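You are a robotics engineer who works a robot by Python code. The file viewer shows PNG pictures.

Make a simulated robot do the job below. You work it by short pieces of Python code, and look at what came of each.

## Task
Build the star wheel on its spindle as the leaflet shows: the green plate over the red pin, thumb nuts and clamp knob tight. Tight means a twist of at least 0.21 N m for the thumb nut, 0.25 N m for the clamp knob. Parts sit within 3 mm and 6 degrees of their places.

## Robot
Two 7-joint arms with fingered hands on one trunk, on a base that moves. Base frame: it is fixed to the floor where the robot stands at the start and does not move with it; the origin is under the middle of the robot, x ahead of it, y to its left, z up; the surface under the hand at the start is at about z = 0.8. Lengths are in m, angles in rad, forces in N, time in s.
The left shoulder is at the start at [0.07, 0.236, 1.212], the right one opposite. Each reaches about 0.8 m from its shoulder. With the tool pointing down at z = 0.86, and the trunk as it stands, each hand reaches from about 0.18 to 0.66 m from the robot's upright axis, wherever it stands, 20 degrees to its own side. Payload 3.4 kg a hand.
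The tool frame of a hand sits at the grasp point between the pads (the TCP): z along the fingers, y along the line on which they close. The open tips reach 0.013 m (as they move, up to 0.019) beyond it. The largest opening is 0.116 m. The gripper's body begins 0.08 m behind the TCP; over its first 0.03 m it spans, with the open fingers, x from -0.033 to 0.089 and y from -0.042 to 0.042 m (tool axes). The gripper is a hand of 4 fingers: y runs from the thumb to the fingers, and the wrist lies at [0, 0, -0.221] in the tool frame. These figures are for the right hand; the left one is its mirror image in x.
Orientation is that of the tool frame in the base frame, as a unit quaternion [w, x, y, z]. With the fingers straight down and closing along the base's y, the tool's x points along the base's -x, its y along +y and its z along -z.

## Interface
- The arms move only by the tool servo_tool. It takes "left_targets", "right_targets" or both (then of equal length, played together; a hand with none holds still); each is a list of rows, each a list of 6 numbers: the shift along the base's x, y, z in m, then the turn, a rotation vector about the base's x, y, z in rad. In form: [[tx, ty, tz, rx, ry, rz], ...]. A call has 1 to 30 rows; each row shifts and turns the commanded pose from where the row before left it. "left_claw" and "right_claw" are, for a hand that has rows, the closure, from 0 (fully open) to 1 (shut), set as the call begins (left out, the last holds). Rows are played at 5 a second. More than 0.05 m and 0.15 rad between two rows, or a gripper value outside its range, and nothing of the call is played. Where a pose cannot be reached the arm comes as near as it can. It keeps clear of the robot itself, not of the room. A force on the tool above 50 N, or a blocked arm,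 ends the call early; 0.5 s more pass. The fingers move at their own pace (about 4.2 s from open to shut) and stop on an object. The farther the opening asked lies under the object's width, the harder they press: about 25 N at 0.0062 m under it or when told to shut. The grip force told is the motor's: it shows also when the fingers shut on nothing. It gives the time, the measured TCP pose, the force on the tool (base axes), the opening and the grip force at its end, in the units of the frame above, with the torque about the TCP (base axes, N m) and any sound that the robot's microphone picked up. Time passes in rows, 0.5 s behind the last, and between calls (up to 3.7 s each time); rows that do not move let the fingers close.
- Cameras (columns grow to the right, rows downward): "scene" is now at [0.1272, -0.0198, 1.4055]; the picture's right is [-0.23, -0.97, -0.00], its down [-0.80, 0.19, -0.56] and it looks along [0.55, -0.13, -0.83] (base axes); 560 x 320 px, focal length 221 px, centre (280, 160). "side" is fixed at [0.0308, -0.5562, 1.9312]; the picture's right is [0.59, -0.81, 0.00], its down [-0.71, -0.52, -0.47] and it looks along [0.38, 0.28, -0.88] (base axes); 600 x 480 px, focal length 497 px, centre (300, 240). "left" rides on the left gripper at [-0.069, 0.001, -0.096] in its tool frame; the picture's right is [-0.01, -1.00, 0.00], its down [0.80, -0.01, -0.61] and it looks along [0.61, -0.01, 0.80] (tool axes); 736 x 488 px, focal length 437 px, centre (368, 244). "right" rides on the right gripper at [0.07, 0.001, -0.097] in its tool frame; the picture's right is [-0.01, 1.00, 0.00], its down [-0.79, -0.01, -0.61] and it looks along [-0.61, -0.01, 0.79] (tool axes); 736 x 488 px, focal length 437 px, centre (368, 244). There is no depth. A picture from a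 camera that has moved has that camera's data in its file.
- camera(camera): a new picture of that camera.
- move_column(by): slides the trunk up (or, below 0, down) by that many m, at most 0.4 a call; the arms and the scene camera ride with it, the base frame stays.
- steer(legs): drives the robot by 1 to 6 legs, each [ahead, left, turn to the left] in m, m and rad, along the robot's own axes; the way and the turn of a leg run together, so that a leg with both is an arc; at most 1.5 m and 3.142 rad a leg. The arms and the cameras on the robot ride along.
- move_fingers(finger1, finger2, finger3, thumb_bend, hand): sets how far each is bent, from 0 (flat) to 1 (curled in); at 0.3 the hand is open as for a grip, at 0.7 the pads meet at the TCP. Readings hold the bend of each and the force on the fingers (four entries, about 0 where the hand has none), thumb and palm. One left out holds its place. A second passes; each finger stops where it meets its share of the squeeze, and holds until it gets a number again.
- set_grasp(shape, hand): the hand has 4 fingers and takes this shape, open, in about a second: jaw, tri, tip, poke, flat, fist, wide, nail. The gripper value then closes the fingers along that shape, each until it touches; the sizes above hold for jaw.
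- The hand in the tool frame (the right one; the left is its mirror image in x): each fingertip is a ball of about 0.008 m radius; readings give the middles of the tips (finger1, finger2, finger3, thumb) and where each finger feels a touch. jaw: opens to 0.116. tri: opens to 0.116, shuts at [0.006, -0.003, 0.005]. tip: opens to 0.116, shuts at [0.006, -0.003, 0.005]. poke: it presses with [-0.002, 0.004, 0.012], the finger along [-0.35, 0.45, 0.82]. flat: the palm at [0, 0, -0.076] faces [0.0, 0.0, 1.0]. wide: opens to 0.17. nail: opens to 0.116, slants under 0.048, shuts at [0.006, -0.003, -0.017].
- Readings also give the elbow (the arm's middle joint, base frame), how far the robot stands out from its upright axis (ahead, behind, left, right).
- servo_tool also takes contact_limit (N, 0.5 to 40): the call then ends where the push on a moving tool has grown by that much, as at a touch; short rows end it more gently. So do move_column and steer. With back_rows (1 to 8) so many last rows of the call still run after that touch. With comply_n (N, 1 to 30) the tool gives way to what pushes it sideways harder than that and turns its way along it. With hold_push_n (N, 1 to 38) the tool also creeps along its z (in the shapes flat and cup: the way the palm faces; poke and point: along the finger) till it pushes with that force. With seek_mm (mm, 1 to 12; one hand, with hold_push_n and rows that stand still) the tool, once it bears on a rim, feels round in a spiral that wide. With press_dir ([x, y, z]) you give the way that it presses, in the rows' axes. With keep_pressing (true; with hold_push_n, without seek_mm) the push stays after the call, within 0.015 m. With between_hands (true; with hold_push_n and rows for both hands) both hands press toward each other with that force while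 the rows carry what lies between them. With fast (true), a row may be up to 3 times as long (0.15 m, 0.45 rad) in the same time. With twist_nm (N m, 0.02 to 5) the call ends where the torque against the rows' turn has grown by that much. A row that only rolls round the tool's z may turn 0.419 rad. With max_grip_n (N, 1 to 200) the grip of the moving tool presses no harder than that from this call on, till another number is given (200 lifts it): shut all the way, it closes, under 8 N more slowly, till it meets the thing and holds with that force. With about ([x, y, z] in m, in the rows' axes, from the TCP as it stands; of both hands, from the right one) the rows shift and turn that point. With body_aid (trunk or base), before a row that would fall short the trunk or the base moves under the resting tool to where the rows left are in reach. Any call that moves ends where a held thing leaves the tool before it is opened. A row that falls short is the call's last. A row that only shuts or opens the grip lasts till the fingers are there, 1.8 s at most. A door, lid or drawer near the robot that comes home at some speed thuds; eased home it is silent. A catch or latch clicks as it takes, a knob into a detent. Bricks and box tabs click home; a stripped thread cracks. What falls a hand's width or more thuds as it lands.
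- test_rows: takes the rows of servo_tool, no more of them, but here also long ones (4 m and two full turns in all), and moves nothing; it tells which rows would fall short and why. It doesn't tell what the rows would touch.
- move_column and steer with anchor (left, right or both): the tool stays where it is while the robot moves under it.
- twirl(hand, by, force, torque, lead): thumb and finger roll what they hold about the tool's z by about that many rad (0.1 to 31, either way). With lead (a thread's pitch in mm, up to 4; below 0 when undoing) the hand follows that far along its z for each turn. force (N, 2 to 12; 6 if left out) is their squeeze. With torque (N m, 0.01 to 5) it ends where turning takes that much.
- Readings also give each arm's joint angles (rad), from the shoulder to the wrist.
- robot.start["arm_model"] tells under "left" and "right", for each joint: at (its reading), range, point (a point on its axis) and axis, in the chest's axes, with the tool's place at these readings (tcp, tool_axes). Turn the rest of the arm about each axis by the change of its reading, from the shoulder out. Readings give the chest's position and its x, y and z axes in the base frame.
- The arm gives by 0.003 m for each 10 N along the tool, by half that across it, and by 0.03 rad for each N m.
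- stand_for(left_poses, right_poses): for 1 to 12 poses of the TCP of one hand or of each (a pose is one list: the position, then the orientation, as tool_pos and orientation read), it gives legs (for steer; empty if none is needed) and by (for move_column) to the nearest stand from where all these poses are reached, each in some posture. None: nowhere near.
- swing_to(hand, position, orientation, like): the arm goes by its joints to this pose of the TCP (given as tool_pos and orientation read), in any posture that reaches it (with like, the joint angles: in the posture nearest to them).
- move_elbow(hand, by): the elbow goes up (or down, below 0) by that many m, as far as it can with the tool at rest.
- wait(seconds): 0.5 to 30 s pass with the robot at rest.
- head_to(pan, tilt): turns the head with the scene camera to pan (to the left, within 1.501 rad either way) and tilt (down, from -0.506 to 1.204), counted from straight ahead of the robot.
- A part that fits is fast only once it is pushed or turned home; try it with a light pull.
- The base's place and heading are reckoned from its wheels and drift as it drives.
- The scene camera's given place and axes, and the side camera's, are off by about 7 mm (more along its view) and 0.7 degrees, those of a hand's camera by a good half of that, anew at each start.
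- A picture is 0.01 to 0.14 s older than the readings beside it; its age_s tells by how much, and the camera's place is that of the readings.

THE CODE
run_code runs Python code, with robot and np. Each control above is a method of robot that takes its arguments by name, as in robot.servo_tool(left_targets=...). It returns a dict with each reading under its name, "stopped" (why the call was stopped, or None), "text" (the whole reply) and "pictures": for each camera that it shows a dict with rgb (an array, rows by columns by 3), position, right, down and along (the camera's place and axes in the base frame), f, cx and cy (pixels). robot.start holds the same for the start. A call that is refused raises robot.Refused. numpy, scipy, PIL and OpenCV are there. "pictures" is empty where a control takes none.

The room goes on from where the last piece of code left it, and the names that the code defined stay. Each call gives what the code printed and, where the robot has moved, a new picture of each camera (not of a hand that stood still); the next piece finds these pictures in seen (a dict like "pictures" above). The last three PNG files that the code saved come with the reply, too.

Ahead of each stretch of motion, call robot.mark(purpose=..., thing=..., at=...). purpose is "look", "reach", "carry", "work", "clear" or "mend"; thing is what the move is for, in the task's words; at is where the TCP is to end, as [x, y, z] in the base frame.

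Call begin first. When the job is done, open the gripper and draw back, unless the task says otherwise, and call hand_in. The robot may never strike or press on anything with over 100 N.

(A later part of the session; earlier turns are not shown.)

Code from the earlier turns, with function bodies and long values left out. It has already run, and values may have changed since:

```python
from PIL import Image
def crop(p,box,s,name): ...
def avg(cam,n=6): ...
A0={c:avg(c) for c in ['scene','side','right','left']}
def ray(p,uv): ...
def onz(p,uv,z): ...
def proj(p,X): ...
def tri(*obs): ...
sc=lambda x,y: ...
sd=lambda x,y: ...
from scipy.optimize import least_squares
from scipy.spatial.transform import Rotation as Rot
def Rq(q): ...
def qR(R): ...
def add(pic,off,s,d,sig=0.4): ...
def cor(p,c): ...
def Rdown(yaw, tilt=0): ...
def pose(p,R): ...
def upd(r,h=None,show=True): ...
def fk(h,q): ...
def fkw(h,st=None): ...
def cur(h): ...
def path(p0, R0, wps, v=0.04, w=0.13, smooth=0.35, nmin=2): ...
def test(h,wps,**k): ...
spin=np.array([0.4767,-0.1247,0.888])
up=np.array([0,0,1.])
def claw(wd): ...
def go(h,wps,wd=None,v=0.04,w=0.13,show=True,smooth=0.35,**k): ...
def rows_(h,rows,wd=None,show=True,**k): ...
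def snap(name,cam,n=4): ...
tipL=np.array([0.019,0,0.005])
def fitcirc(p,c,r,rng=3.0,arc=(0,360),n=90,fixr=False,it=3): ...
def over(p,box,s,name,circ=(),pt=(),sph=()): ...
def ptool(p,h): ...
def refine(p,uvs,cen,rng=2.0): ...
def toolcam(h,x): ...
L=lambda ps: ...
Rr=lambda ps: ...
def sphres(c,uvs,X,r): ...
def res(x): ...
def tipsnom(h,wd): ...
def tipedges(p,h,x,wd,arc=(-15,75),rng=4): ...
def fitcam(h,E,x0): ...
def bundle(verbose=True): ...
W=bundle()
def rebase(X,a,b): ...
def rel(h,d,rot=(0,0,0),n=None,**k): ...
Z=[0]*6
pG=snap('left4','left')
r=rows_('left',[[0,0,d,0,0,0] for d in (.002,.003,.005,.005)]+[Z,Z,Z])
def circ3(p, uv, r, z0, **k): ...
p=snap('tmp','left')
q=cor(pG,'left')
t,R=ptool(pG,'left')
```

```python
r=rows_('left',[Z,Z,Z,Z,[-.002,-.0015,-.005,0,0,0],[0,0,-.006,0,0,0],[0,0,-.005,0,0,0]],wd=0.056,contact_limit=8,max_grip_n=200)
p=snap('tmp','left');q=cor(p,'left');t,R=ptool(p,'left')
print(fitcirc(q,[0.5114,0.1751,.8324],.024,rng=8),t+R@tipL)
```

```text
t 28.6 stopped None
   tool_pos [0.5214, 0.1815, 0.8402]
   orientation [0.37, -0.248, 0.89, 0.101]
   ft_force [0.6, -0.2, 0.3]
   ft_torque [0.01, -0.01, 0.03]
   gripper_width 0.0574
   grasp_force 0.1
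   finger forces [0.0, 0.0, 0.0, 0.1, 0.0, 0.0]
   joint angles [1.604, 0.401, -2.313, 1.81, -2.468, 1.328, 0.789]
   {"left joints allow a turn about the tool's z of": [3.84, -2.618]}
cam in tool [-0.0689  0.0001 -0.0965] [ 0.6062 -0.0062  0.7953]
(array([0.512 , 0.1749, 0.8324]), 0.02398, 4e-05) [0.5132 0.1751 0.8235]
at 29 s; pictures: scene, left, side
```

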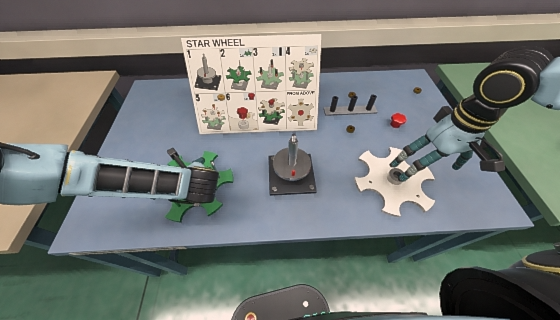

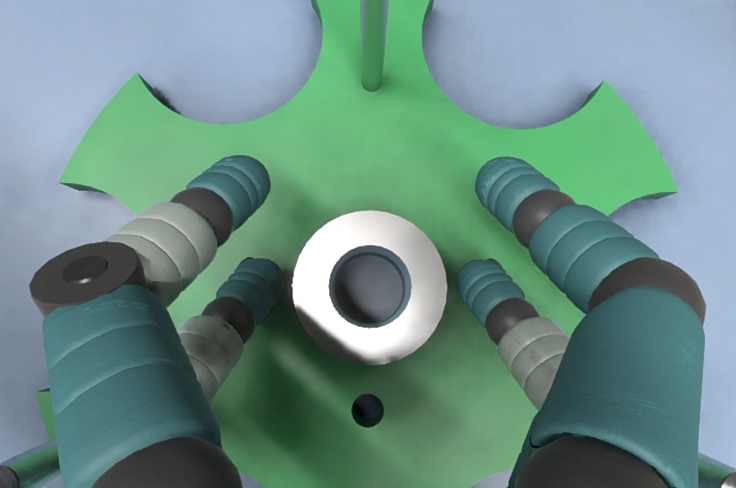

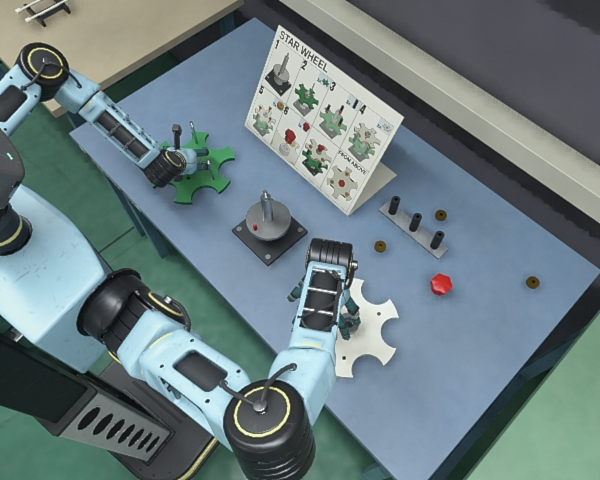

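```python
r=rows_('left',[[-.0012,-.0002,0,0,0,0]]+[Z]*10,wd=0.0)
print(r['left_fingertips'],r['left_bend'])
```

```text
t 31.4 stopped None
   tool_pos [0.5184, 0.18, 0.8409]
   orientation [0.37, -0.248, 0.89, 0.101]
   ft_force [0.9, 0.4, -0.2]
   ft_torque [-0.01, -0.01, 0.0]
   gripper_width 0.0117
   grasp_force 2.6
   finger forces [0.0, 1.2, 1.3, 0.0, 0.1, 0.0]
   joint angles [1.604, 0.401, -2.313, 1.817, -2.47, 1.332, 0.792]
   {'left_mean force': [0.33, 0.01, -0.18], 'left_touch': [None, [0.0181, 0.0239, 0.0049], [0.0184, -0.0243, 0.0038], None], 'right_mean force': [-0.09, -0.06, 0.0], "left joints allow a turn about the tool's z of": [3.84, -2.618]}
[[-0.0195, 0.0075, 0.0053], [0.0191, 0.0314, 0.0039], [0.0193, -0.0307, 0.004], [-0.0187, -0.0045, 0.0054]] [0.7, 0.54, 0.54, 0.7]
at 32 s; pictures: scene, left, side
```

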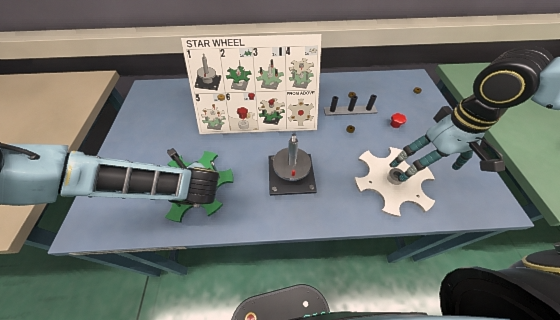

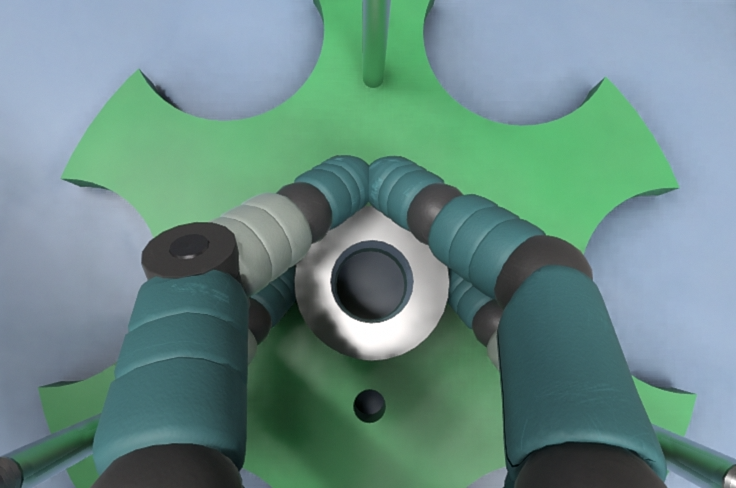

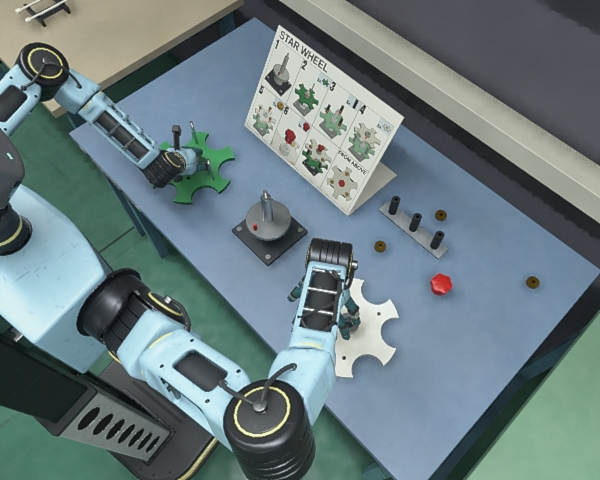

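```python
r=upd(robot.wait(seconds=0.5),'left')
print(r['left_fingertips'],r['left_bend'])
hub=np.array([0.512,0.175,0.824])
for yaw,tilt,tp in [(30.8,0,[0,0,.005]),(30.8,-12,[0,0,.005])]:
    R1=Rdown(yaw,tilt);R2=Rdown(yaw-40.5,tilt)
    test('left',[(hub-R1@tp,R1),(hub-R1@tp+.2*up,R1),(spin-R2@tp+.14*up,R2),(spin-R2@tp,R2)])
```

```text
t 34.3 stopped None
   tool_pos [0.5184, 0.18, 0.8409]
   orientation [0.37, -0.248, 0.89, 0.101]
   ft_force [-0.6, -0.1, -0.7]
   ft_torque [0.01, -0.01, -0.02]
   gripper_width 0.0135
   grasp_force 3.2
   finger forces [0.1, 2.2, 2.1, 0.0, 0.0, 0.0]
   joint angles [1.604, 0.401, -2.313, 1.815, -2.47, 1.332, 0.792]
   {'left_mean force': [0.45, 0.37, -0.37], 'left_touch': [None, [0.018, 0.0241, 0.006], [0.0181, -0.0239, 0.0031], None], 'right_mean force': [0.65, 0.04, -0.3]}
[[-0.0181, 0.0083, 0.0041], [0.0193, 0.0291, 0.0041], [0.0193, -0.0307, 0.004], [-0.019, -0.0051, 0.0037]] [0.7, 0.55, 0.55, 0.7]
every row is in reach
left fingertips at the last pose, as now bent (base frame): [[0.498, -0.119, 0.887], [0.464, -0.091, 0.887], [0.454, -0.151, 0.888], [0.496, -0.132, 0.887]]
every row is in reach
left fingertips at the last pose, as now bent (base frame): [[0.497, -0.12, 0.891], [0.464, -0.091, 0.884], [0.454, -0.151, 0.884], [0.495, -0.133, 0.891]]
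at 35 s; pictures: scene, left, side
```

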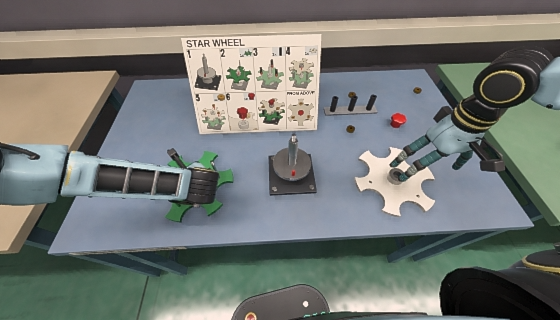

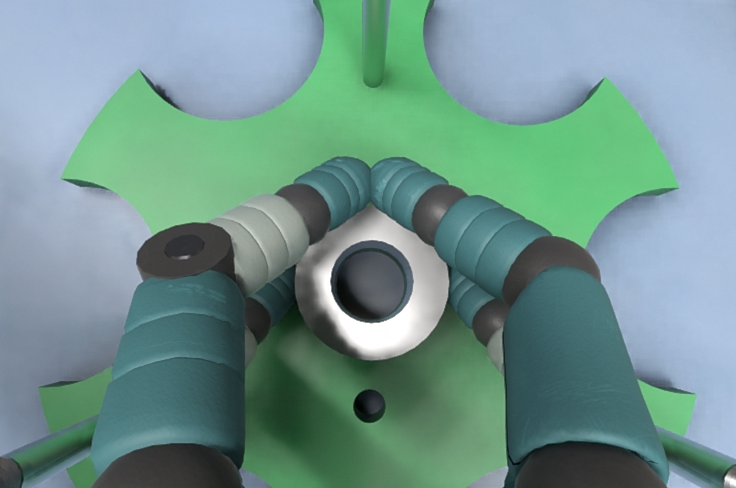

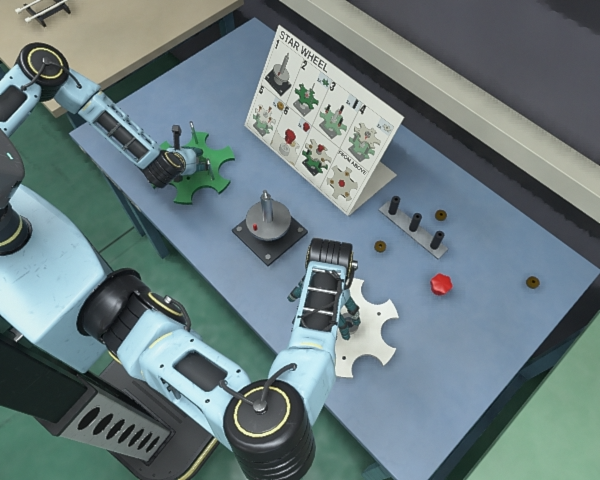

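```python
def poses2rows(p0,R0,ps):
    rows=[]
    for p,R in ps:
        rows.append(np.r_[np.array(p)-p0,Rot.from_matrix(R@R0.T).as_rotvec()]);p0,R0=np.array(p),R
    return rows
p=snap('tmp','left');q=cor(p,'left');t,R=ptool(p,'left')
hb=fitcirc(q,[0.512,0.175,.8324],.0128,rng=6)[0];ph=fitcirc(q,onz(q,(369.5,406),.8127),.0055)[0]
ang=np.degrees(np.arctan2(*(hb-ph)[[1,0]]));print(hb,ph,ang,t+R@tipL)
a0=t+R@tipL;a1=np.r_[hb[:2],0.8255]+Rdown(30.8)@[.019,0,0]
ps=[]
for th in list(np.linspace(45,31,11)[1:])+[27,21,14,7,2,0]:
    u=1-th/45;Rk=Rdown(30.8,-th);ps.append((a0+(a1-a0)*u+up*.004*np.sin(np.pi*u)-Rk@tipL,Rk))
r=rows_('left',poses2rows(t,R,ps),wd=0.056)
p=snap('left5','left');q=cor(p,'left');t,R=ptool(p,'left')
print(fitcirc(q,hb,.024,rng=8),fitcirc(q,hb,.0128,rng=8),t+R@[0,0,.005])
```

```text
cam in tool [-0.0708  0.0004 -0.0947] [ 0.6086 -0.0058  0.7935]
[0.5125 0.1752 0.8324] [0.4762 0.1536 0.8127] 30.652496943293052 [0.512  0.1751 0.8242]
t 43.4 stopped None
   tool_pos [0.5121, 0.1759, 0.8286]
   orientation [0.003, -0.267, 0.964, 0.001]
   ft_force [0.8, 0.5, -0.3]
   ft_torque [-0.01, 0.0, -0.02]
   gripper_width 0.0562
   grasp_force 0.0
   finger forces [0.0, 0.0, 0.0, 0.0, 0.0, 0.0]
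   joint angles [1.527, 0.578, -2.018, 1.447, -1.553, 1.098, -0.159]
   {"left joints allow a turn about the tool's z of": [2.793, -3.142]}
cam in tool [-0.069   0.0003 -0.0966] [ 0.6087 -0.0037  0.7935]
(array([0.5113, 0.1753, 0.8324]), 0.02407, 4e-05) (array([0.5113, 0.1753, 0.8324]), 0.01289, 3e-05) [0.5122 0.1751 0.8244]
at 43 s; pictures: scene, left, side
```

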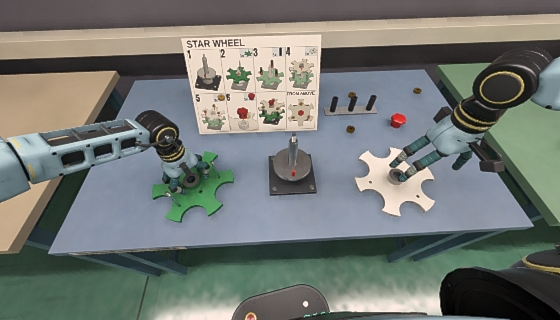

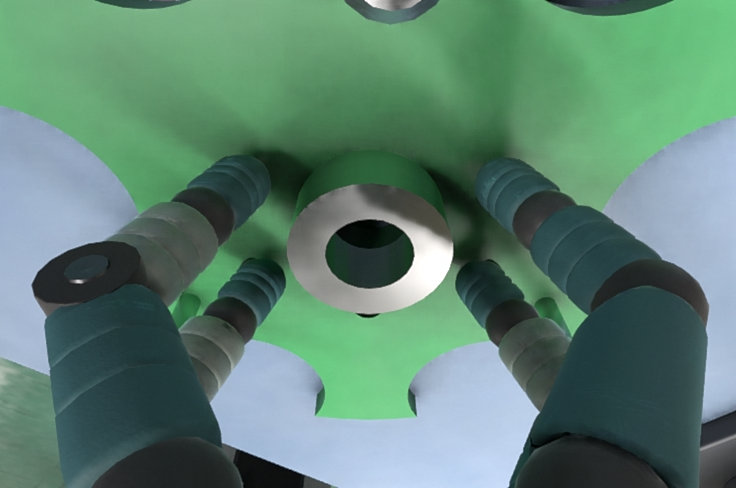

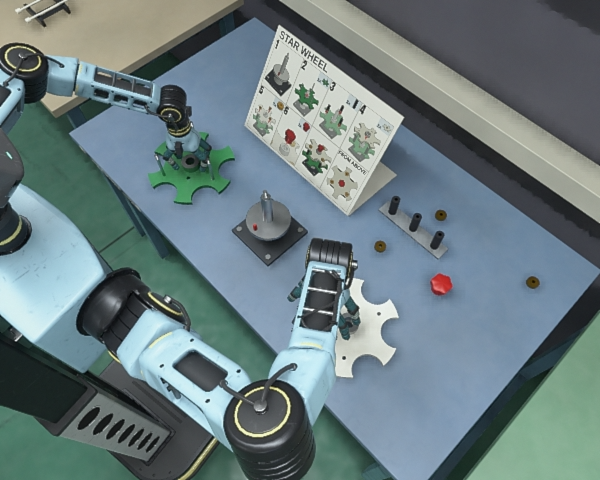

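```python
robot.mark(purpose='reach',thing='green plate',at=[0.512,0.175,0.830])
r=rows_('left',[[-.0006,0,0.001,0,0,0]]+[Z]*8,wd=0.0)
print(r['left_fingertips'],r['left_bend'])
```

```text
t 45.8 stopped None
   tool_pos [0.5116, 0.1764, 0.8289]
   orientation [0.001, -0.268, 0.963, 0.001]
   ft_force [0.5, 0.2, 0.3]
   ft_torque [-0.01, 0.1, 0.09]
   gripper_width 0.0278
   grasp_force 25.1
   finger forces [21.8, 23.7, 28.9, 0.0, 23.6, 0.0]
   joint angles [1.529, 0.579, -2.018, 1.449, -1.552, 1.101, -0.155]
   {'left_mean force': [0.18, -0.01, 0.02], 'left_touch': [[-0.0164, 0.0159, 0.0046], [0.017, 0.0172, 0.0043], [0.017, -0.0174, 0.0042], [-0.0172, -0.016, 0.0024]], 'right_mean force': [-0.05, -0.07, 0.01], "left joints allow a turn about the tool's z of": [2.793, -3.142]}
[[-0.0188, 0.0211, 0.004], [0.0198, 0.0214, 0.0037], [0.0186, -0.022, 0.0041], [-0.0212, -0.0176, 0.0039]] [0.61, 0.61, 0.61, 0.61]
at 46 s; pictures: scene, left, side
```

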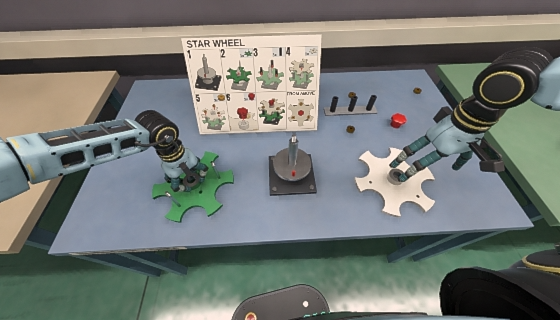

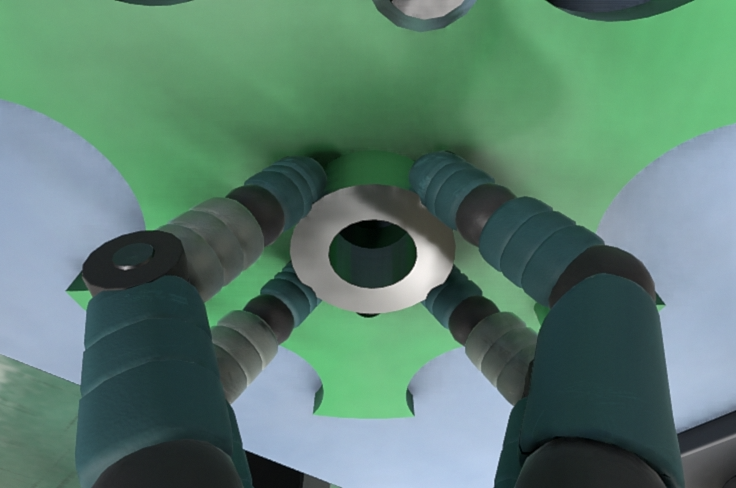

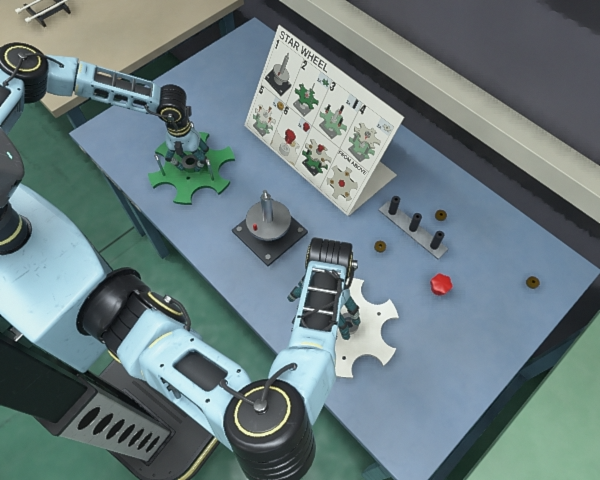

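```python
robot.mark(purpose='carry',thing='green plate',at=[0.478,-0.124,0.91])
p6=snap('left6','left')
r=rows_('left',[[0,0,d,0,0,0] for d in (.004,.008,.012,.012)]+[Z,Z,Z])
p7=snap('left7','left')
```

```text
cam in tool [-0.0683  0.001  -0.0968] [ 0.6077 -0.0024  0.7941]
t 47.3 stopped None
   tool_pos [0.5121, 0.1766, 0.8659]
   orientation [0.002, -0.267, 0.964, 0.001]
   ft_force [0.3, -0.3, -5.0]
   ft_torque [0.05, -0.02, -0.01]
   gripper_width 0.0225
   grasp_force 25.0
   finger forces [0.0, 23.9, 24.3, 0.0, 0.0, 0.0]
   joint angles [1.599, 0.621, -1.991, 1.518, -1.531, 1.168, -0.145]
   {'left_mean force': [-0.48, 0.46, -6.16], 'left_touch': [None, [0.017, 0.0173, 0.0053], [0.0167, -0.0218, 0.0048], None], 'right_mean force': [-0.34, -0.21, 0.16], "left joints allow a turn about the tool's z of": [2.793, -3.142]}
cam in tool [-0.0689 -0.0003 -0.097 ] [ 0.6063 -0.0028  0.7951]
at 47 s; pictures: scene, left, side
```

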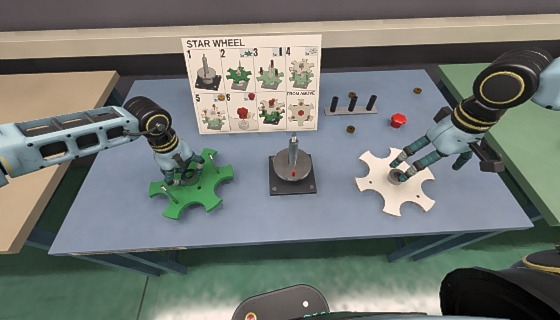

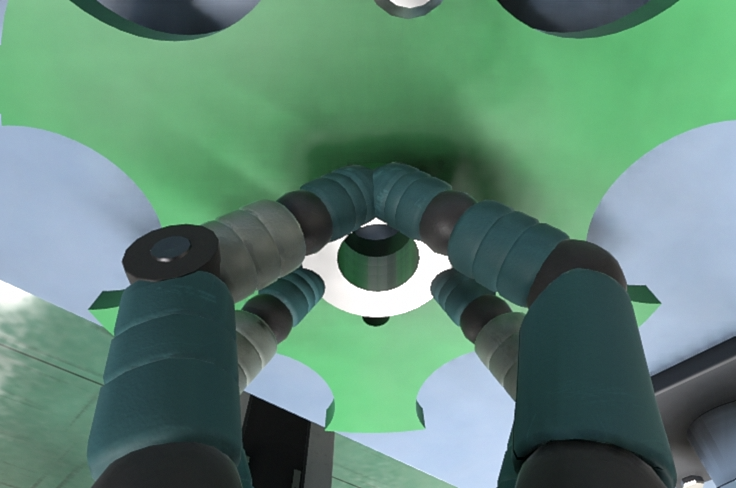

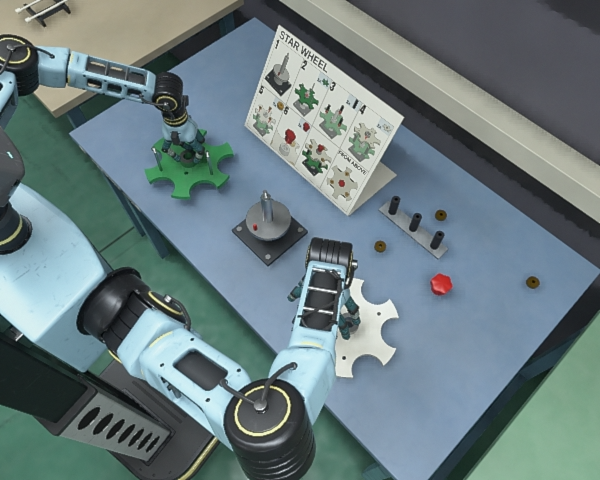

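```python
print(r['left_fingertips'])
crop(p6,(220,120,520,380),3.5,'a.png');crop(p7,(220,120,520,380),3.5,'b.png')
a=Image.fromarray(avg('scene')['rgb']).crop((135,120,245,230)).resize((660,660),Image.LANCZOS)
b=Image.fromarray(avg('side')['rgb']).crop((135,100,245,210)).resize((660,660),Image.LANCZOS)
Image.fromarray(np.hstack([a,b])).save('c.png')
hb0=W['hubtop']
for k in ['G1','G2','G3','G4','G5','pinhole','s1top','s2top','s3top']:
    d=W[k]-hb0;print(k,np.hypot(d[0],d[1]).round(4),(np.degrees(np.arctan2(d[1],d[0]))-30.7).round(1),d[2].round(4))
```

```text
[[-0.0184, 0.0041, -0.0004], [0.0198, 0.0214, 0.0037], [0.0191, -0.0262, 0.0055], [-0.0182, -0.0064, -0.0005]]
G1 0.1196 11.8 -0.0197
G2 0.1201 -12.1 -0.0197
G3 0.1193 -48.1 -0.0198
G4 0.1189 47.7 -0.0197
G5 0.1193 71.9 -0.0197
pinhole 0.0419 -180.1 -0.0197
s1top 0.0783 -0.1 0.0682
s2top 0.0781 -119.9 0.068
s3top 0.0782 120.7 0.0681
at 47 s; pictures: a.png, b.png, c.png
```

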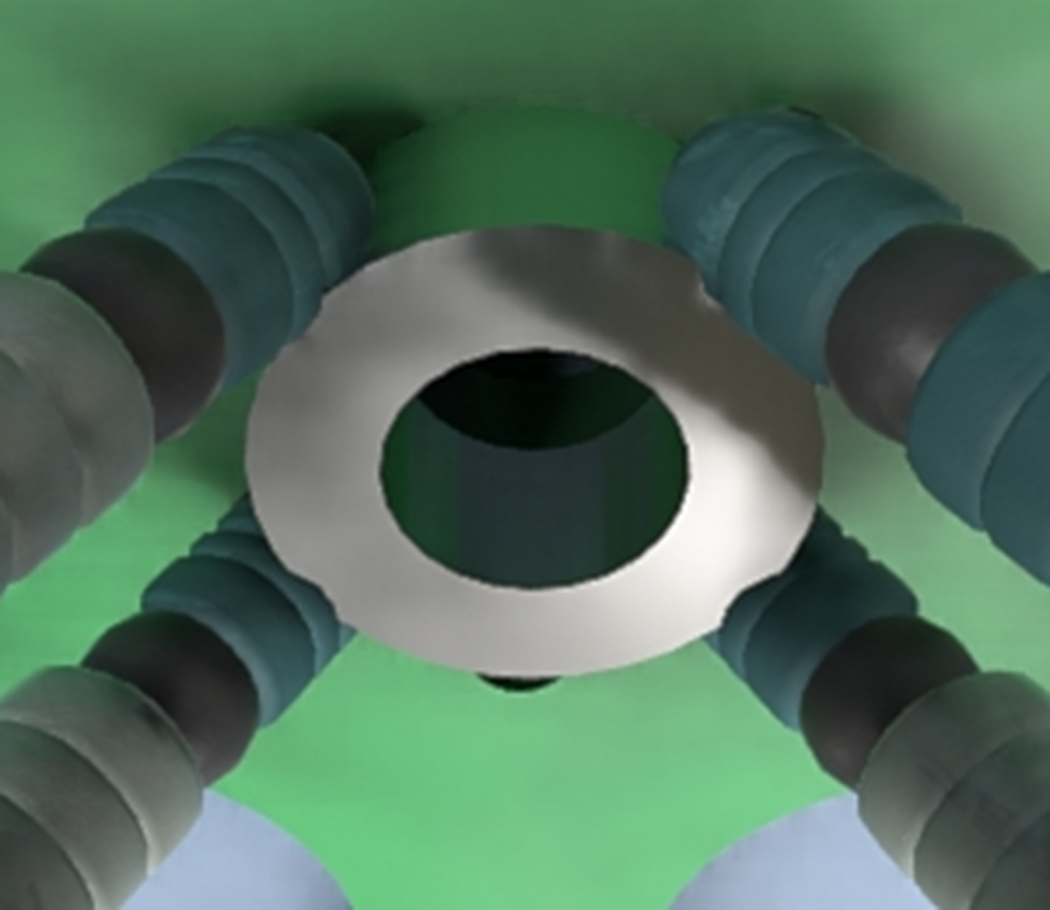

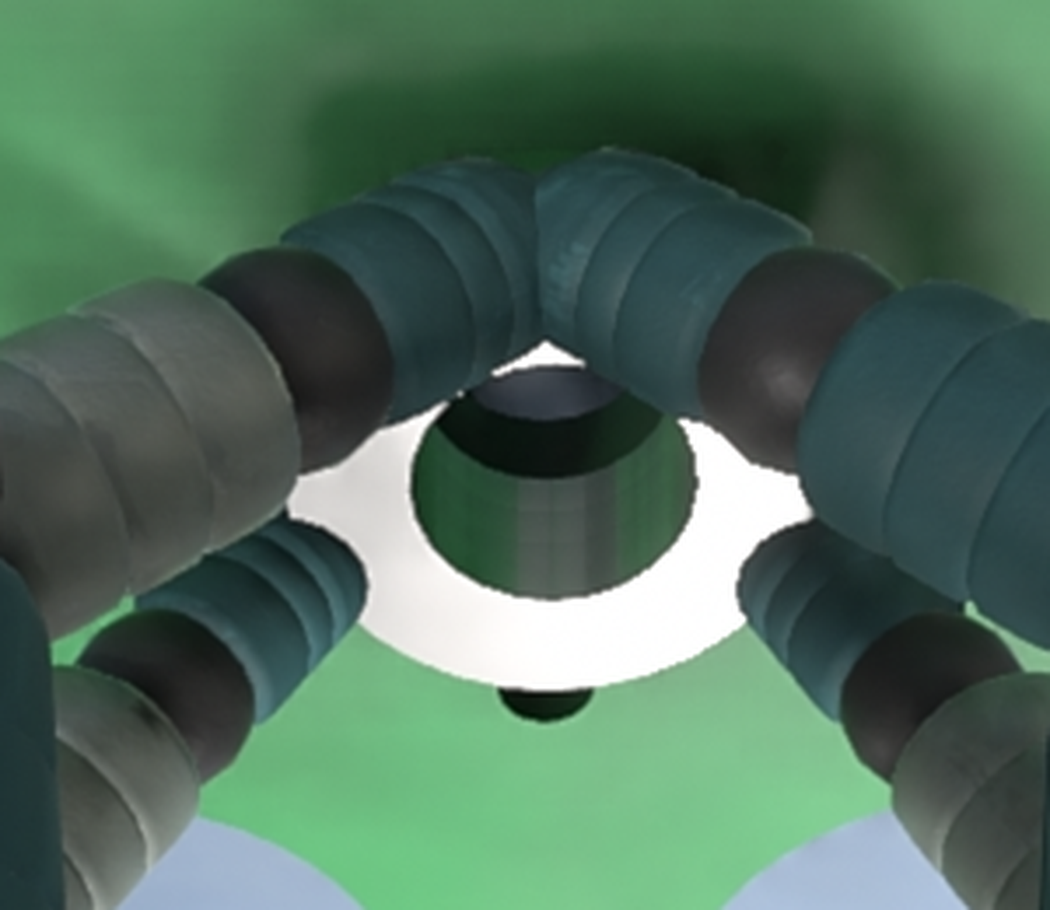

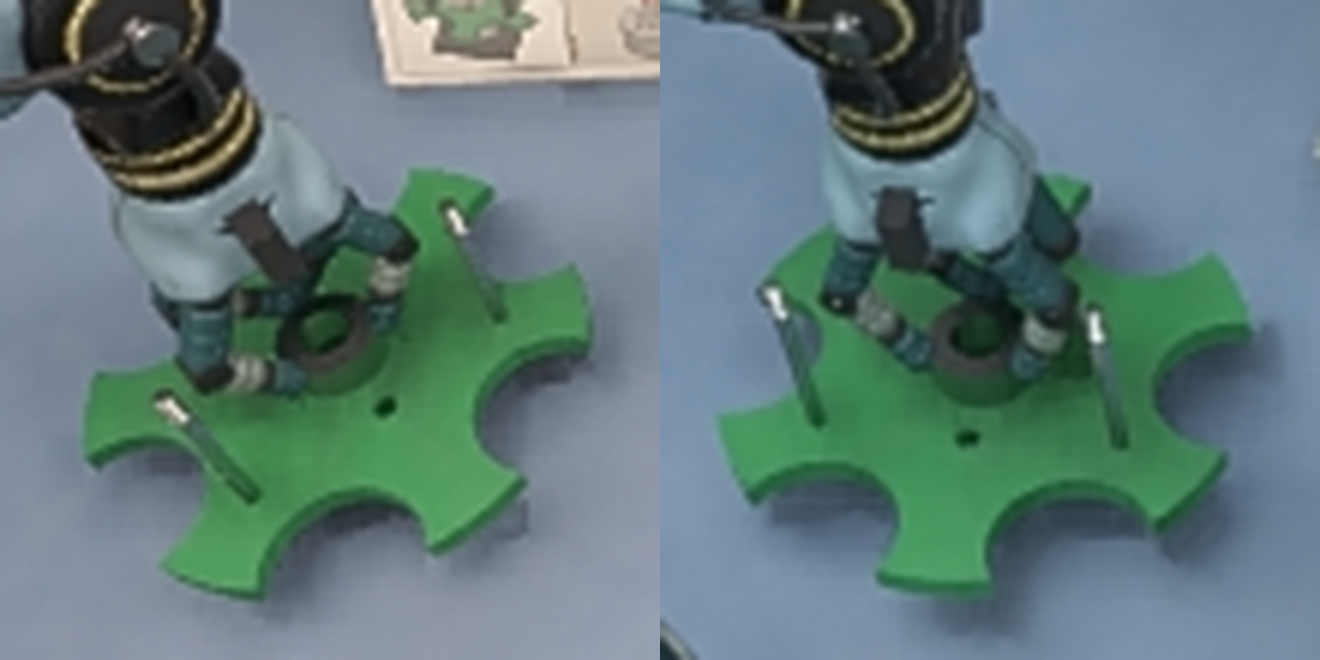

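```python
def pol(r,a,z): return np.array([r*np.cos(np.radians(a)),r*np.sin(np.radians(a)),z])
def posefit(q,c0,yaw0,ptsl,circl):
    def res(x):
        R=Rot.from_rotvec([x[3],x[4],0]).as_matrix()@Rot.from_euler('z',x[5]).as_matrix();r=[]
        for X,uv in ptsl: r.append(proj(q,x[:3]+R@X)-uv)
        for c,rad,uvs in circl:
            C=x[:3]+R@c
            for uv in uvs:
                o,d=ray(q,uv);s=(C-o)@R[:,2]/(d@R[:,2]);r.append([(np.linalg.norm(o+s*d-C)-rad)/s*437])
        return np.concatenate(r)
    s=least_squares(res,np.r_[c0,0,0,np.radians(yaw0)],x_scale=[.001]*3+[.01]*3,loss='soft_l1')
    return s.x[:3],np.degrees(s.x[3:]),np.sqrt((s.fun**2).mean())
C=lambda ps:[(220+x/3.5,120+y/3.5) for x,y in ps]
O=np.zeros(3)
q=cor(p7,'left');t,R=ptool(p7,'left')
f=posefit(q,t,30,[(pol(.1195,168,-.02),(326,431)),(pol(.1195,192,-.02),(425,428)),(pol(.1195,132,-.02),(89,310)),(pol(.1195,-132,-.02),(661,302))],
 [(O,.01285,C([(411,480),(696,480),(555,600),(545,365),(450,562),(655,562)])),(O,.024,C([(550,690),(450,672),(380,638),(650,674),(730,636)]))])
print(f,R.T@(f[0]-t))
q=cor(p6,'left');t,R=ptool(p6,'left')
f=posefit(q,t,30,[(pol(.1195,168,-.02),(313,415)),(pol(.1195,192,-.02),(415,416)),(pol(.1195,132,-.02),(66,291)),(pol(.1195,-132,-.02),(665,304))],
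 [(O,.01285,C([(380,465),(690,470),(535,590),(537,348)])),(O,.024,C([(245,450),(824,455),(535,226),(530,677)]))])
print(f,R.T@(f[0]-t))
```

```text
(array([0.5123, 0.1728, 0.8691]), array([-0.7099,  3.0817, 31.716 ]), np.float64(35.59992929781139)) [ 0.0016 -0.0022 -0.0021]
(array([0.5111, 0.176 , 0.834 ]), array([ 0.8477, -0.0211, 30.1414]), np.float64(42.244718824493816)) [-0.0003 -0.0002 -0.0042]
at 47 s; pictures: none, as the robot has not moved
```

```python
q=cor(p7,'left');t,R=ptool(p7,'left')
f7=posefit(q,t,30,[(pol(.1195,168,-.02),(326,431)),(pol(.1195,192,-.02),(425,428)),(pol(.1195,108,-.02),(89,310)),(pol(.1195,-108,-.02),(661,302))],
 [(O,.01285,C([(411,480),(696,480),(555,600),(545,365),(450,562),(655,562)])),(O,.024,C([(550,690),(450,672),(380,638),(650,674),(730,636)]))])
print(f7,R.T@(f7[0]-t))
q=cor(p6,'left');t,R=ptool(p6,'left')
f=posefit(q,t,30,[(pol(.1195,168,-.02),(313,415)),(pol(.1195,192,-.02),(415,416)),(pol(.1195,108,-.02),(66,291)),(pol(.1195,-108,-.02),(665,304))],
 [(O,.01285,C([(380,465),(690,470),(535,590),(537,348)])),(O,.024,C([(245,450),(824,455),(535,226),(530,677)]))])
print(f,R.T@(f[0]-t))
```

```text
(array([0.5074, 0.1698, 0.8632]), array([-1.5984,  4.0969, 31.7313]), np.float64(0.5737128304866784)) [ 0.0074 -0.0022  0.0037]
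(array([0.5103, 0.1755, 0.8328]), array([ 0.1367,  0.0362, 30.0258]), np.float64(0.4266312042323117)) [ 0.0007 -0.0002 -0.003 ]
at 47 s; pictures: none, as the robot has not moved
```

```python
ps_=cor(avg('scene',2),'scene');pd_=cor(avg('side',2),'side');t,R=ptool(p7,'left')
for a,b in [((292,277),(245,264)),((243,213),(238,196)),((213,380),(180,303)),((404,245),(400,295))]:
    X,e=tri((ps_,(135+a[0]/6,120+a[1]/6)),(pd_,(135+b[0]/6,100+b[1]/6)));print(R.T@(X-t),e)
crop(A0['scene'],(400,70,520,190),8,'a.png')
tipN=np.array([-0.019,0,0.005])
hub=np.array([0.508,0.171,0.823])
for yaw in [210.8,90.8]:
    R1=Rdown(yaw,40);R2=Rdown(yaw-40.5,40)
    test('left',[(hub+.03*up,Rdown(yaw/2+15)),(hub+.03*up,Rdown(yaw)),(hub-R1@tipN,R1),(hub-R1@tipN+.2*up,R1),(spin-R2@tipN+.14*up,R2),(spin-R2@tipN,R2)])
```

```text
[ 0.0476 -0.0001 -0.0949] [0.0016, 0.0016]
[ 0.0323  0.0001 -0.1216] [0.0001, 0.0001]
[ 0.0231  0.0475 -0.0346] [0.0001, 0.0001]
[ 0.0204 -0.0494 -0.0418] [0.0041, 0.0041]
left hand would fall short: row 3, 4, 5 (row 3: joint 5, 7 at its end (1 is at the shoulder); short by 0.004 m and 0.175 rad; another posture of the arm reaches the last pose; with body_aid the robot looks for a place from which the rows are in reach)
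left fingertips at the last pose, as now bent (base frame): [[0.471, -0.129, 0.892], [0.499, -0.152, 0.913], [0.509, -0.104, 0.912], [0.472, -0.119, 0.892]]
every row is in reach
left fingertips at the last pose, as now bent (base frame): [[0.475, -0.12, 0.892], [0.44, -0.133, 0.913], [0.477, -0.165, 0.912], [0.482, -0.127, 0.892]]
at 47 s; pictures: scene, side, a.png
```

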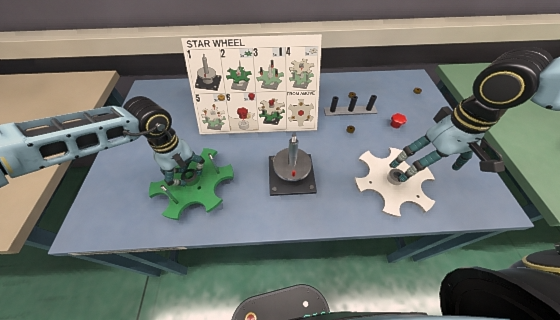

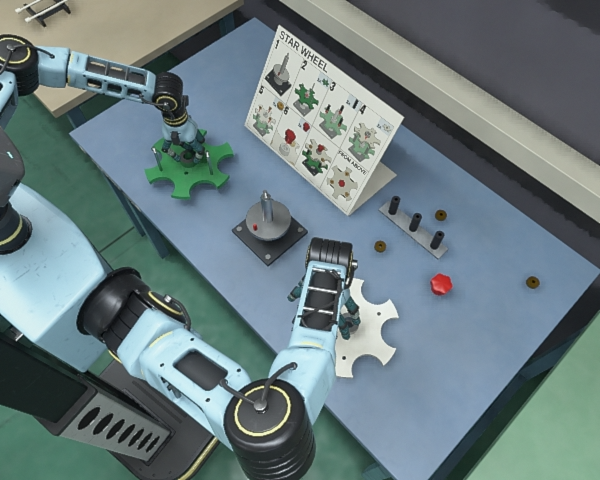

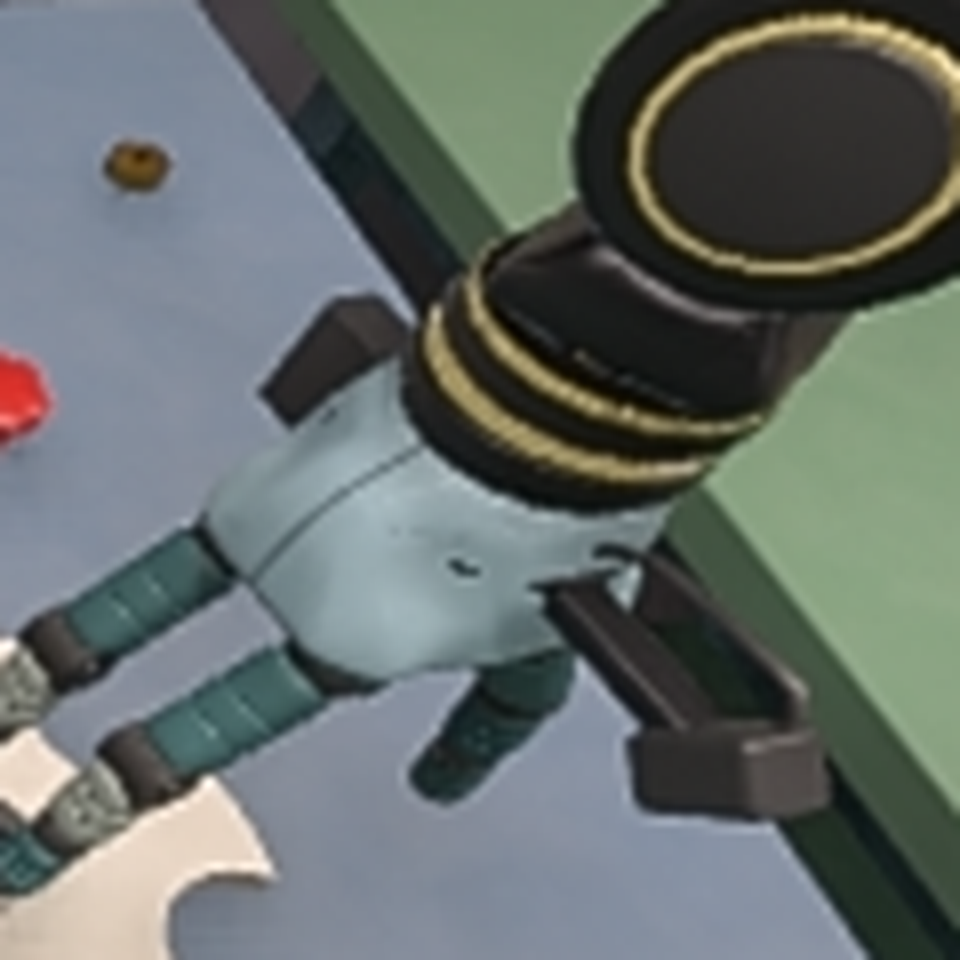

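```python
robot.mark(purpose='mend',thing='green plate',at=[0.512,0.176,0.835])
r=rows_('left',[[0,0,-d,0,0,0] for d in (.01,.01,.006,.004)],contact_limit=10)
if abs(r['left_ft_force'][2])<20:
    r=rows_('left',[Z]*10,wd=0.056)
p=snap('left8','left');q=cor(p,'left');t,R=ptool(p,'left')
print(t)
```

```text
t 49.1 stopped None
   tool_pos [0.5106, 0.1753, 0.8377]
   orientation [0.008, -0.266, 0.964, 0.002]
   ft_force [-0.2, 0.2, -2.6]
   ft_torque [0.2, -0.39, -0.04]
   gripper_width 0.0235
   grasp_force 24.9
   finger forces [0.0, 22.4, 24.7, 0.1, 0.0, 0.0]
   joint angles [1.545, 0.597, -2.009, 1.484, -1.573, 1.114, -0.136]
   {'left_touch': [None, [0.0178, 0.0182, 0.0044], [0.0174, -0.0217, 0.0046], None], "left joints allow a turn about the tool's z of": [2.793, -3.142]}
t 51.9 stopped None
   tool_pos [0.5107, 0.1762, 0.8353]
   orientation [0.002, -0.266, 0.964, 0.001]
   ft_force [-1.6, 0.2, -0.3]
   ft_torque [-0.01, -0.03, -0.02]
   gripper_width 0.0568
   grasp_force 0.0
   finger forces [0.0, 0.1, 0.0, 0.0, 0.1, 0.0]
   joint angles [1.536, 0.592, -2.004, 1.468, -1.559, 1.117, -0.152]
   {'left_mean force': [-0.04, -0.1, -0.53], 'right_mean force': [-0.05, 0.06, 0.01], "left joints allow a turn about the tool's z of": [2.793, -3.142]}
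cam in tool [-0.069   0.0006 -0.0975] [ 0.6062 -0.0042  0.7953]
[0.5109 0.1758 0.8368]
at 52 s; pictures: scene, left, side
```

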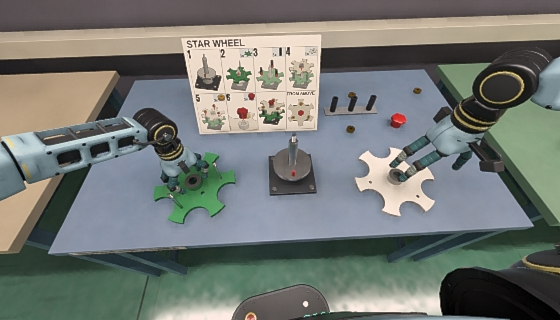

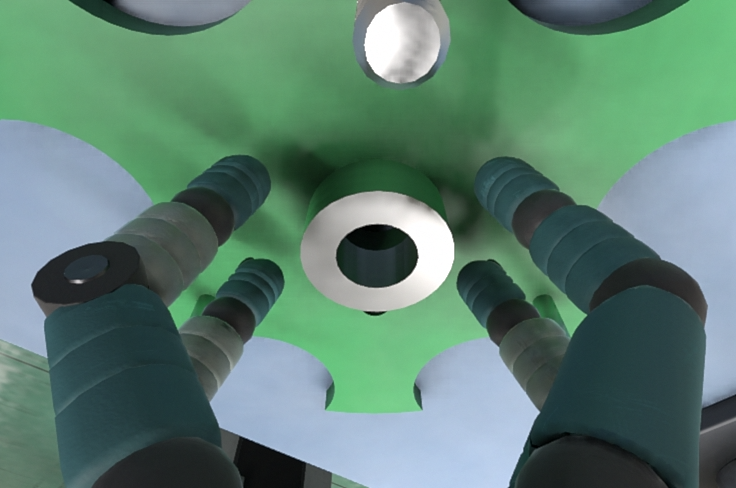

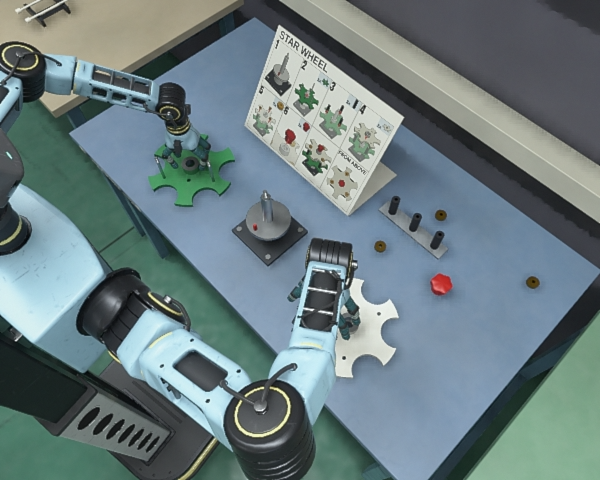

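```python
hb=fitcirc(q,onz(q,(377,256),.8324),.01285,rng=4);print(hb,fitcirc(q,hb[0],.024));hb=hb[0]
f=posefit(q,hb,30,[(pol(.1195,168,-.02),(325,410)),(pol(.1195,192,-.02),(422,410)),(pol(.078,0,.068),(402,43))],[(O,.01285,[proj(q,hb+pol(.01285,a,0)) for a in range(0,360,45)])]);print(f)
ga=f[1][2]
def handsph(h,wd):
    m=1 if h=='right' else -1;y=wd/2+.008;o=[]
    ch=np.array([(y,.005,.008),(y+.007,-.014,.009),(.045+.09*wd,-.044,.0125),(.031,-.076,.0125)])
    for sx in(1,-1):
        for sy in(1,-1):
            for a,b in zip(ch,ch[1:]):
                for u in np.linspace(0,1,5):
                    c=a+(b-a)*u;o.append((sx*.019,sy*c[0],c[1],c[2]))
            for z in(-.088,-.105,-.12): o.append((sx*.021,sy*.03,z,.014))
    o+=[(m*.08,0,-.105,.022),(m*.055,0,-.12,.015),(-m*.04,0,-.105,.013)]
    return np.array(o)
def clear(h,wd,p,R,rods):
    H=handsph(h,wd);X=p+H[:,:3]@R.T;out=[]
    for top,rad in rods:
        dxy=np.maximum(np.linalg.norm(X[:,:2]-top[:2],axis=1)-rad,0);dz=np.maximum(X[:,2]-top[2],0)
        out.append((np.hypot(dxy,dz)-H[:,3]).min())
    return np.array(out)
rods=[(hb+pol(.078,ga+a,.068),.0035) for a in(0,120,240)]+[(hb,.024),(hb-[0,0,.02],.12)]
ps=[]
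for u in [.1,.3,.55,.8,1]:
    ps.append((np.r_[t[:2]+(hb[:2]-t[:2])*min(1,u*2.5),t[2]+.008*min(1,u*2)],Rdown(30.8+(ga+60-30.8)*u)))
a0=ps[-1][0]+ps[-1][1]@tipN;a1=np.r_[hb[:2],.8235]
for u in [.15,.35,.55,.75,.92,1]:
    Rk=Rdown(ga+60,40*u);ps.append((a0+(a1-a0)*u-Rk@tipN,Rk))
for p_,R_ in ps: print(p_,clear('left',.0568,p_,R_,rods))
rw=poses2rows(t,R,ps);print(robot.test_rows(left_targets=[list(map(float,x)) for x in rw])['text'],[np.linalg.norm(x[3:]).round(3) for x in rw])
```

```text
(array([0.5056, 0.1705, 0.8324]), 0.01284, 3e-05) (array([0.5056, 0.1705, 0.8324]), 0.02407, 4e-05)
(array([0.5057, 0.1706, 0.8326]), array([-0.0261, -0.1099, 31.3667]), np.float64(0.06738482829568225))
[0.5096 0.1745 0.8384] [0.0217 0.0116 0.0189 0.0061 0.013 ]
[0.5069 0.1719 0.8416] [0.0288 0.0102 0.0245 0.0086 0.0162]
[0.5056 0.1705 0.8448] [0.0307 0.0157 0.0348 0.0106 0.0194]
[0.5056 0.1705 0.8448] [0.0182 0.0086 0.0458 0.0106 0.0194]
[0.5056 0.1705 0.8448] [0.0105 0.0105 0.0472 0.0106 0.0194]
[0.5056 0.1683 0.8443] [0.0089 0.0089 0.0552 0.0086 0.0169]
[0.5057 0.1657 0.8435] [0.0069 0.0069 0.0532 0.0065 0.0137]
[0.5057 0.1634 0.8426] [0.0052 0.0052 0.0514 0.0054 0.0104]
[0.5058 0.1613 0.8414] [0.004  0.004  0.0502 0.0047 0.0072]
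[0.5058 0.1598 0.8402] [0.0032 0.0032 0.0496 0.0044 0.0044]
[0.5058 0.1592 0.8395] [0.003  0.003  0.0495 0.0044 0.0031]
every row is in reach
left fingertips at the last pose, as now bent (base frame): [[0.468, 0.17, 0.822], [0.469, 0.141, 0.847], [0.542, 0.143, 0.847], [0.541, 0.171, 0.822]] [np.float64(0.106), np.float64(0.211), np.float64(0.264), np.float64(0.264), np.float64(0.211), np.float64(0.105), np.float64(0.14), np.float64(0.14), np.float64(0.14), np.float64(0.119), np.float64(0.056)]
at 52 s; pictures: scene, side
```

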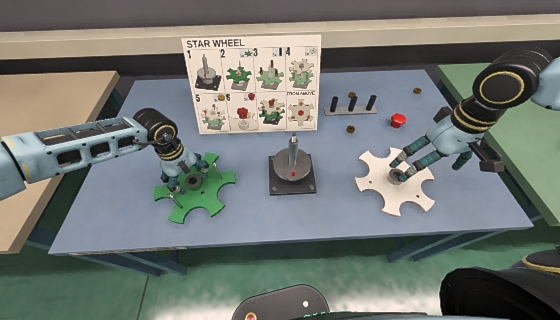

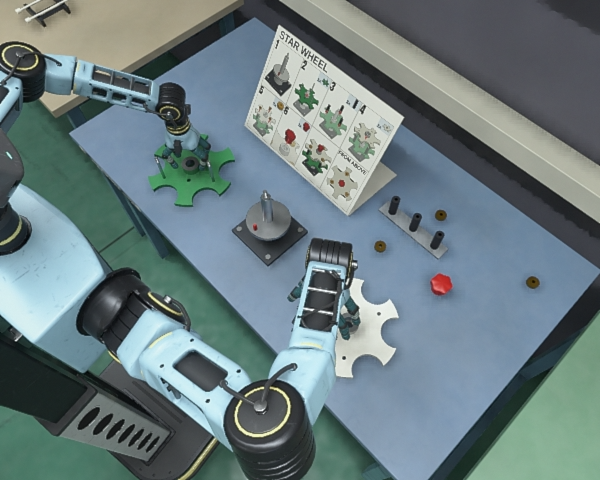

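```python
ps=[]
for u in [.07,.2,.335,.47,.605,.74,.875,1]:
    ps.append((np.r_[t[:2]+(hb[:2]-t[:2])*min(1,u*2.5),t[2]+.008*min(1,u*2)],Rdown(30.8+(ga+60-30.8)*u)))
a1=np.r_[hb[:2],.8245]
for u in [.15,.35,.55,.73,.88,.96,1]:
    Rk=Rdown(ga+60,40*u);ps.append((a0+(a1-a0)*u-Rk@tipN,Rk))
robot.mark(purpose='reach',thing='green plate',at=[float(x) for x in ps[-1][0]])
r=rows_('left',poses2rows(t,R,ps))
p=snap('left9','left');q=cor(p,'left');t,R=ptool(p,'left')
print(t+R@tipN,cur('left')[0]+cur('left')[1]@tipN)
over(q,(170,80,570,320),3,'a.png',circ=[(hb,.024),(hb,.01285),(hb-.02*up,.024)],sph=[(t+R@x,.008) for x in tipsnom('left',.0568)])
```

```text
t 56.2 stopped None
   tool_pos [0.505, 0.1577, 0.8395]
   orientation [0.24, 0.672, -0.656, 0.245]
   ft_force [0.6, -0.3, 0.4]
   ft_torque [0.03, 0.04, -0.04]
   gripper_width 0.0566
   grasp_force 0.0
   finger forces [0.0, 0.0, 0.1, 0.0, 0.1, 0.0]
   joint angles [1.197, 0.873, -1.667, 1.395, -0.99, 0.878, 0.175]
   {"left joints allow a turn about the tool's z of": [3.142, -3.316]}
cam in tool [-0.0691  0.0001 -0.0967] [ 0.6051 -0.0044  0.7962]
[0.5057 0.1696 0.8237] [0.5047 0.169  0.8234]
at 56 s; pictures: scene, left, side, a.png
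```

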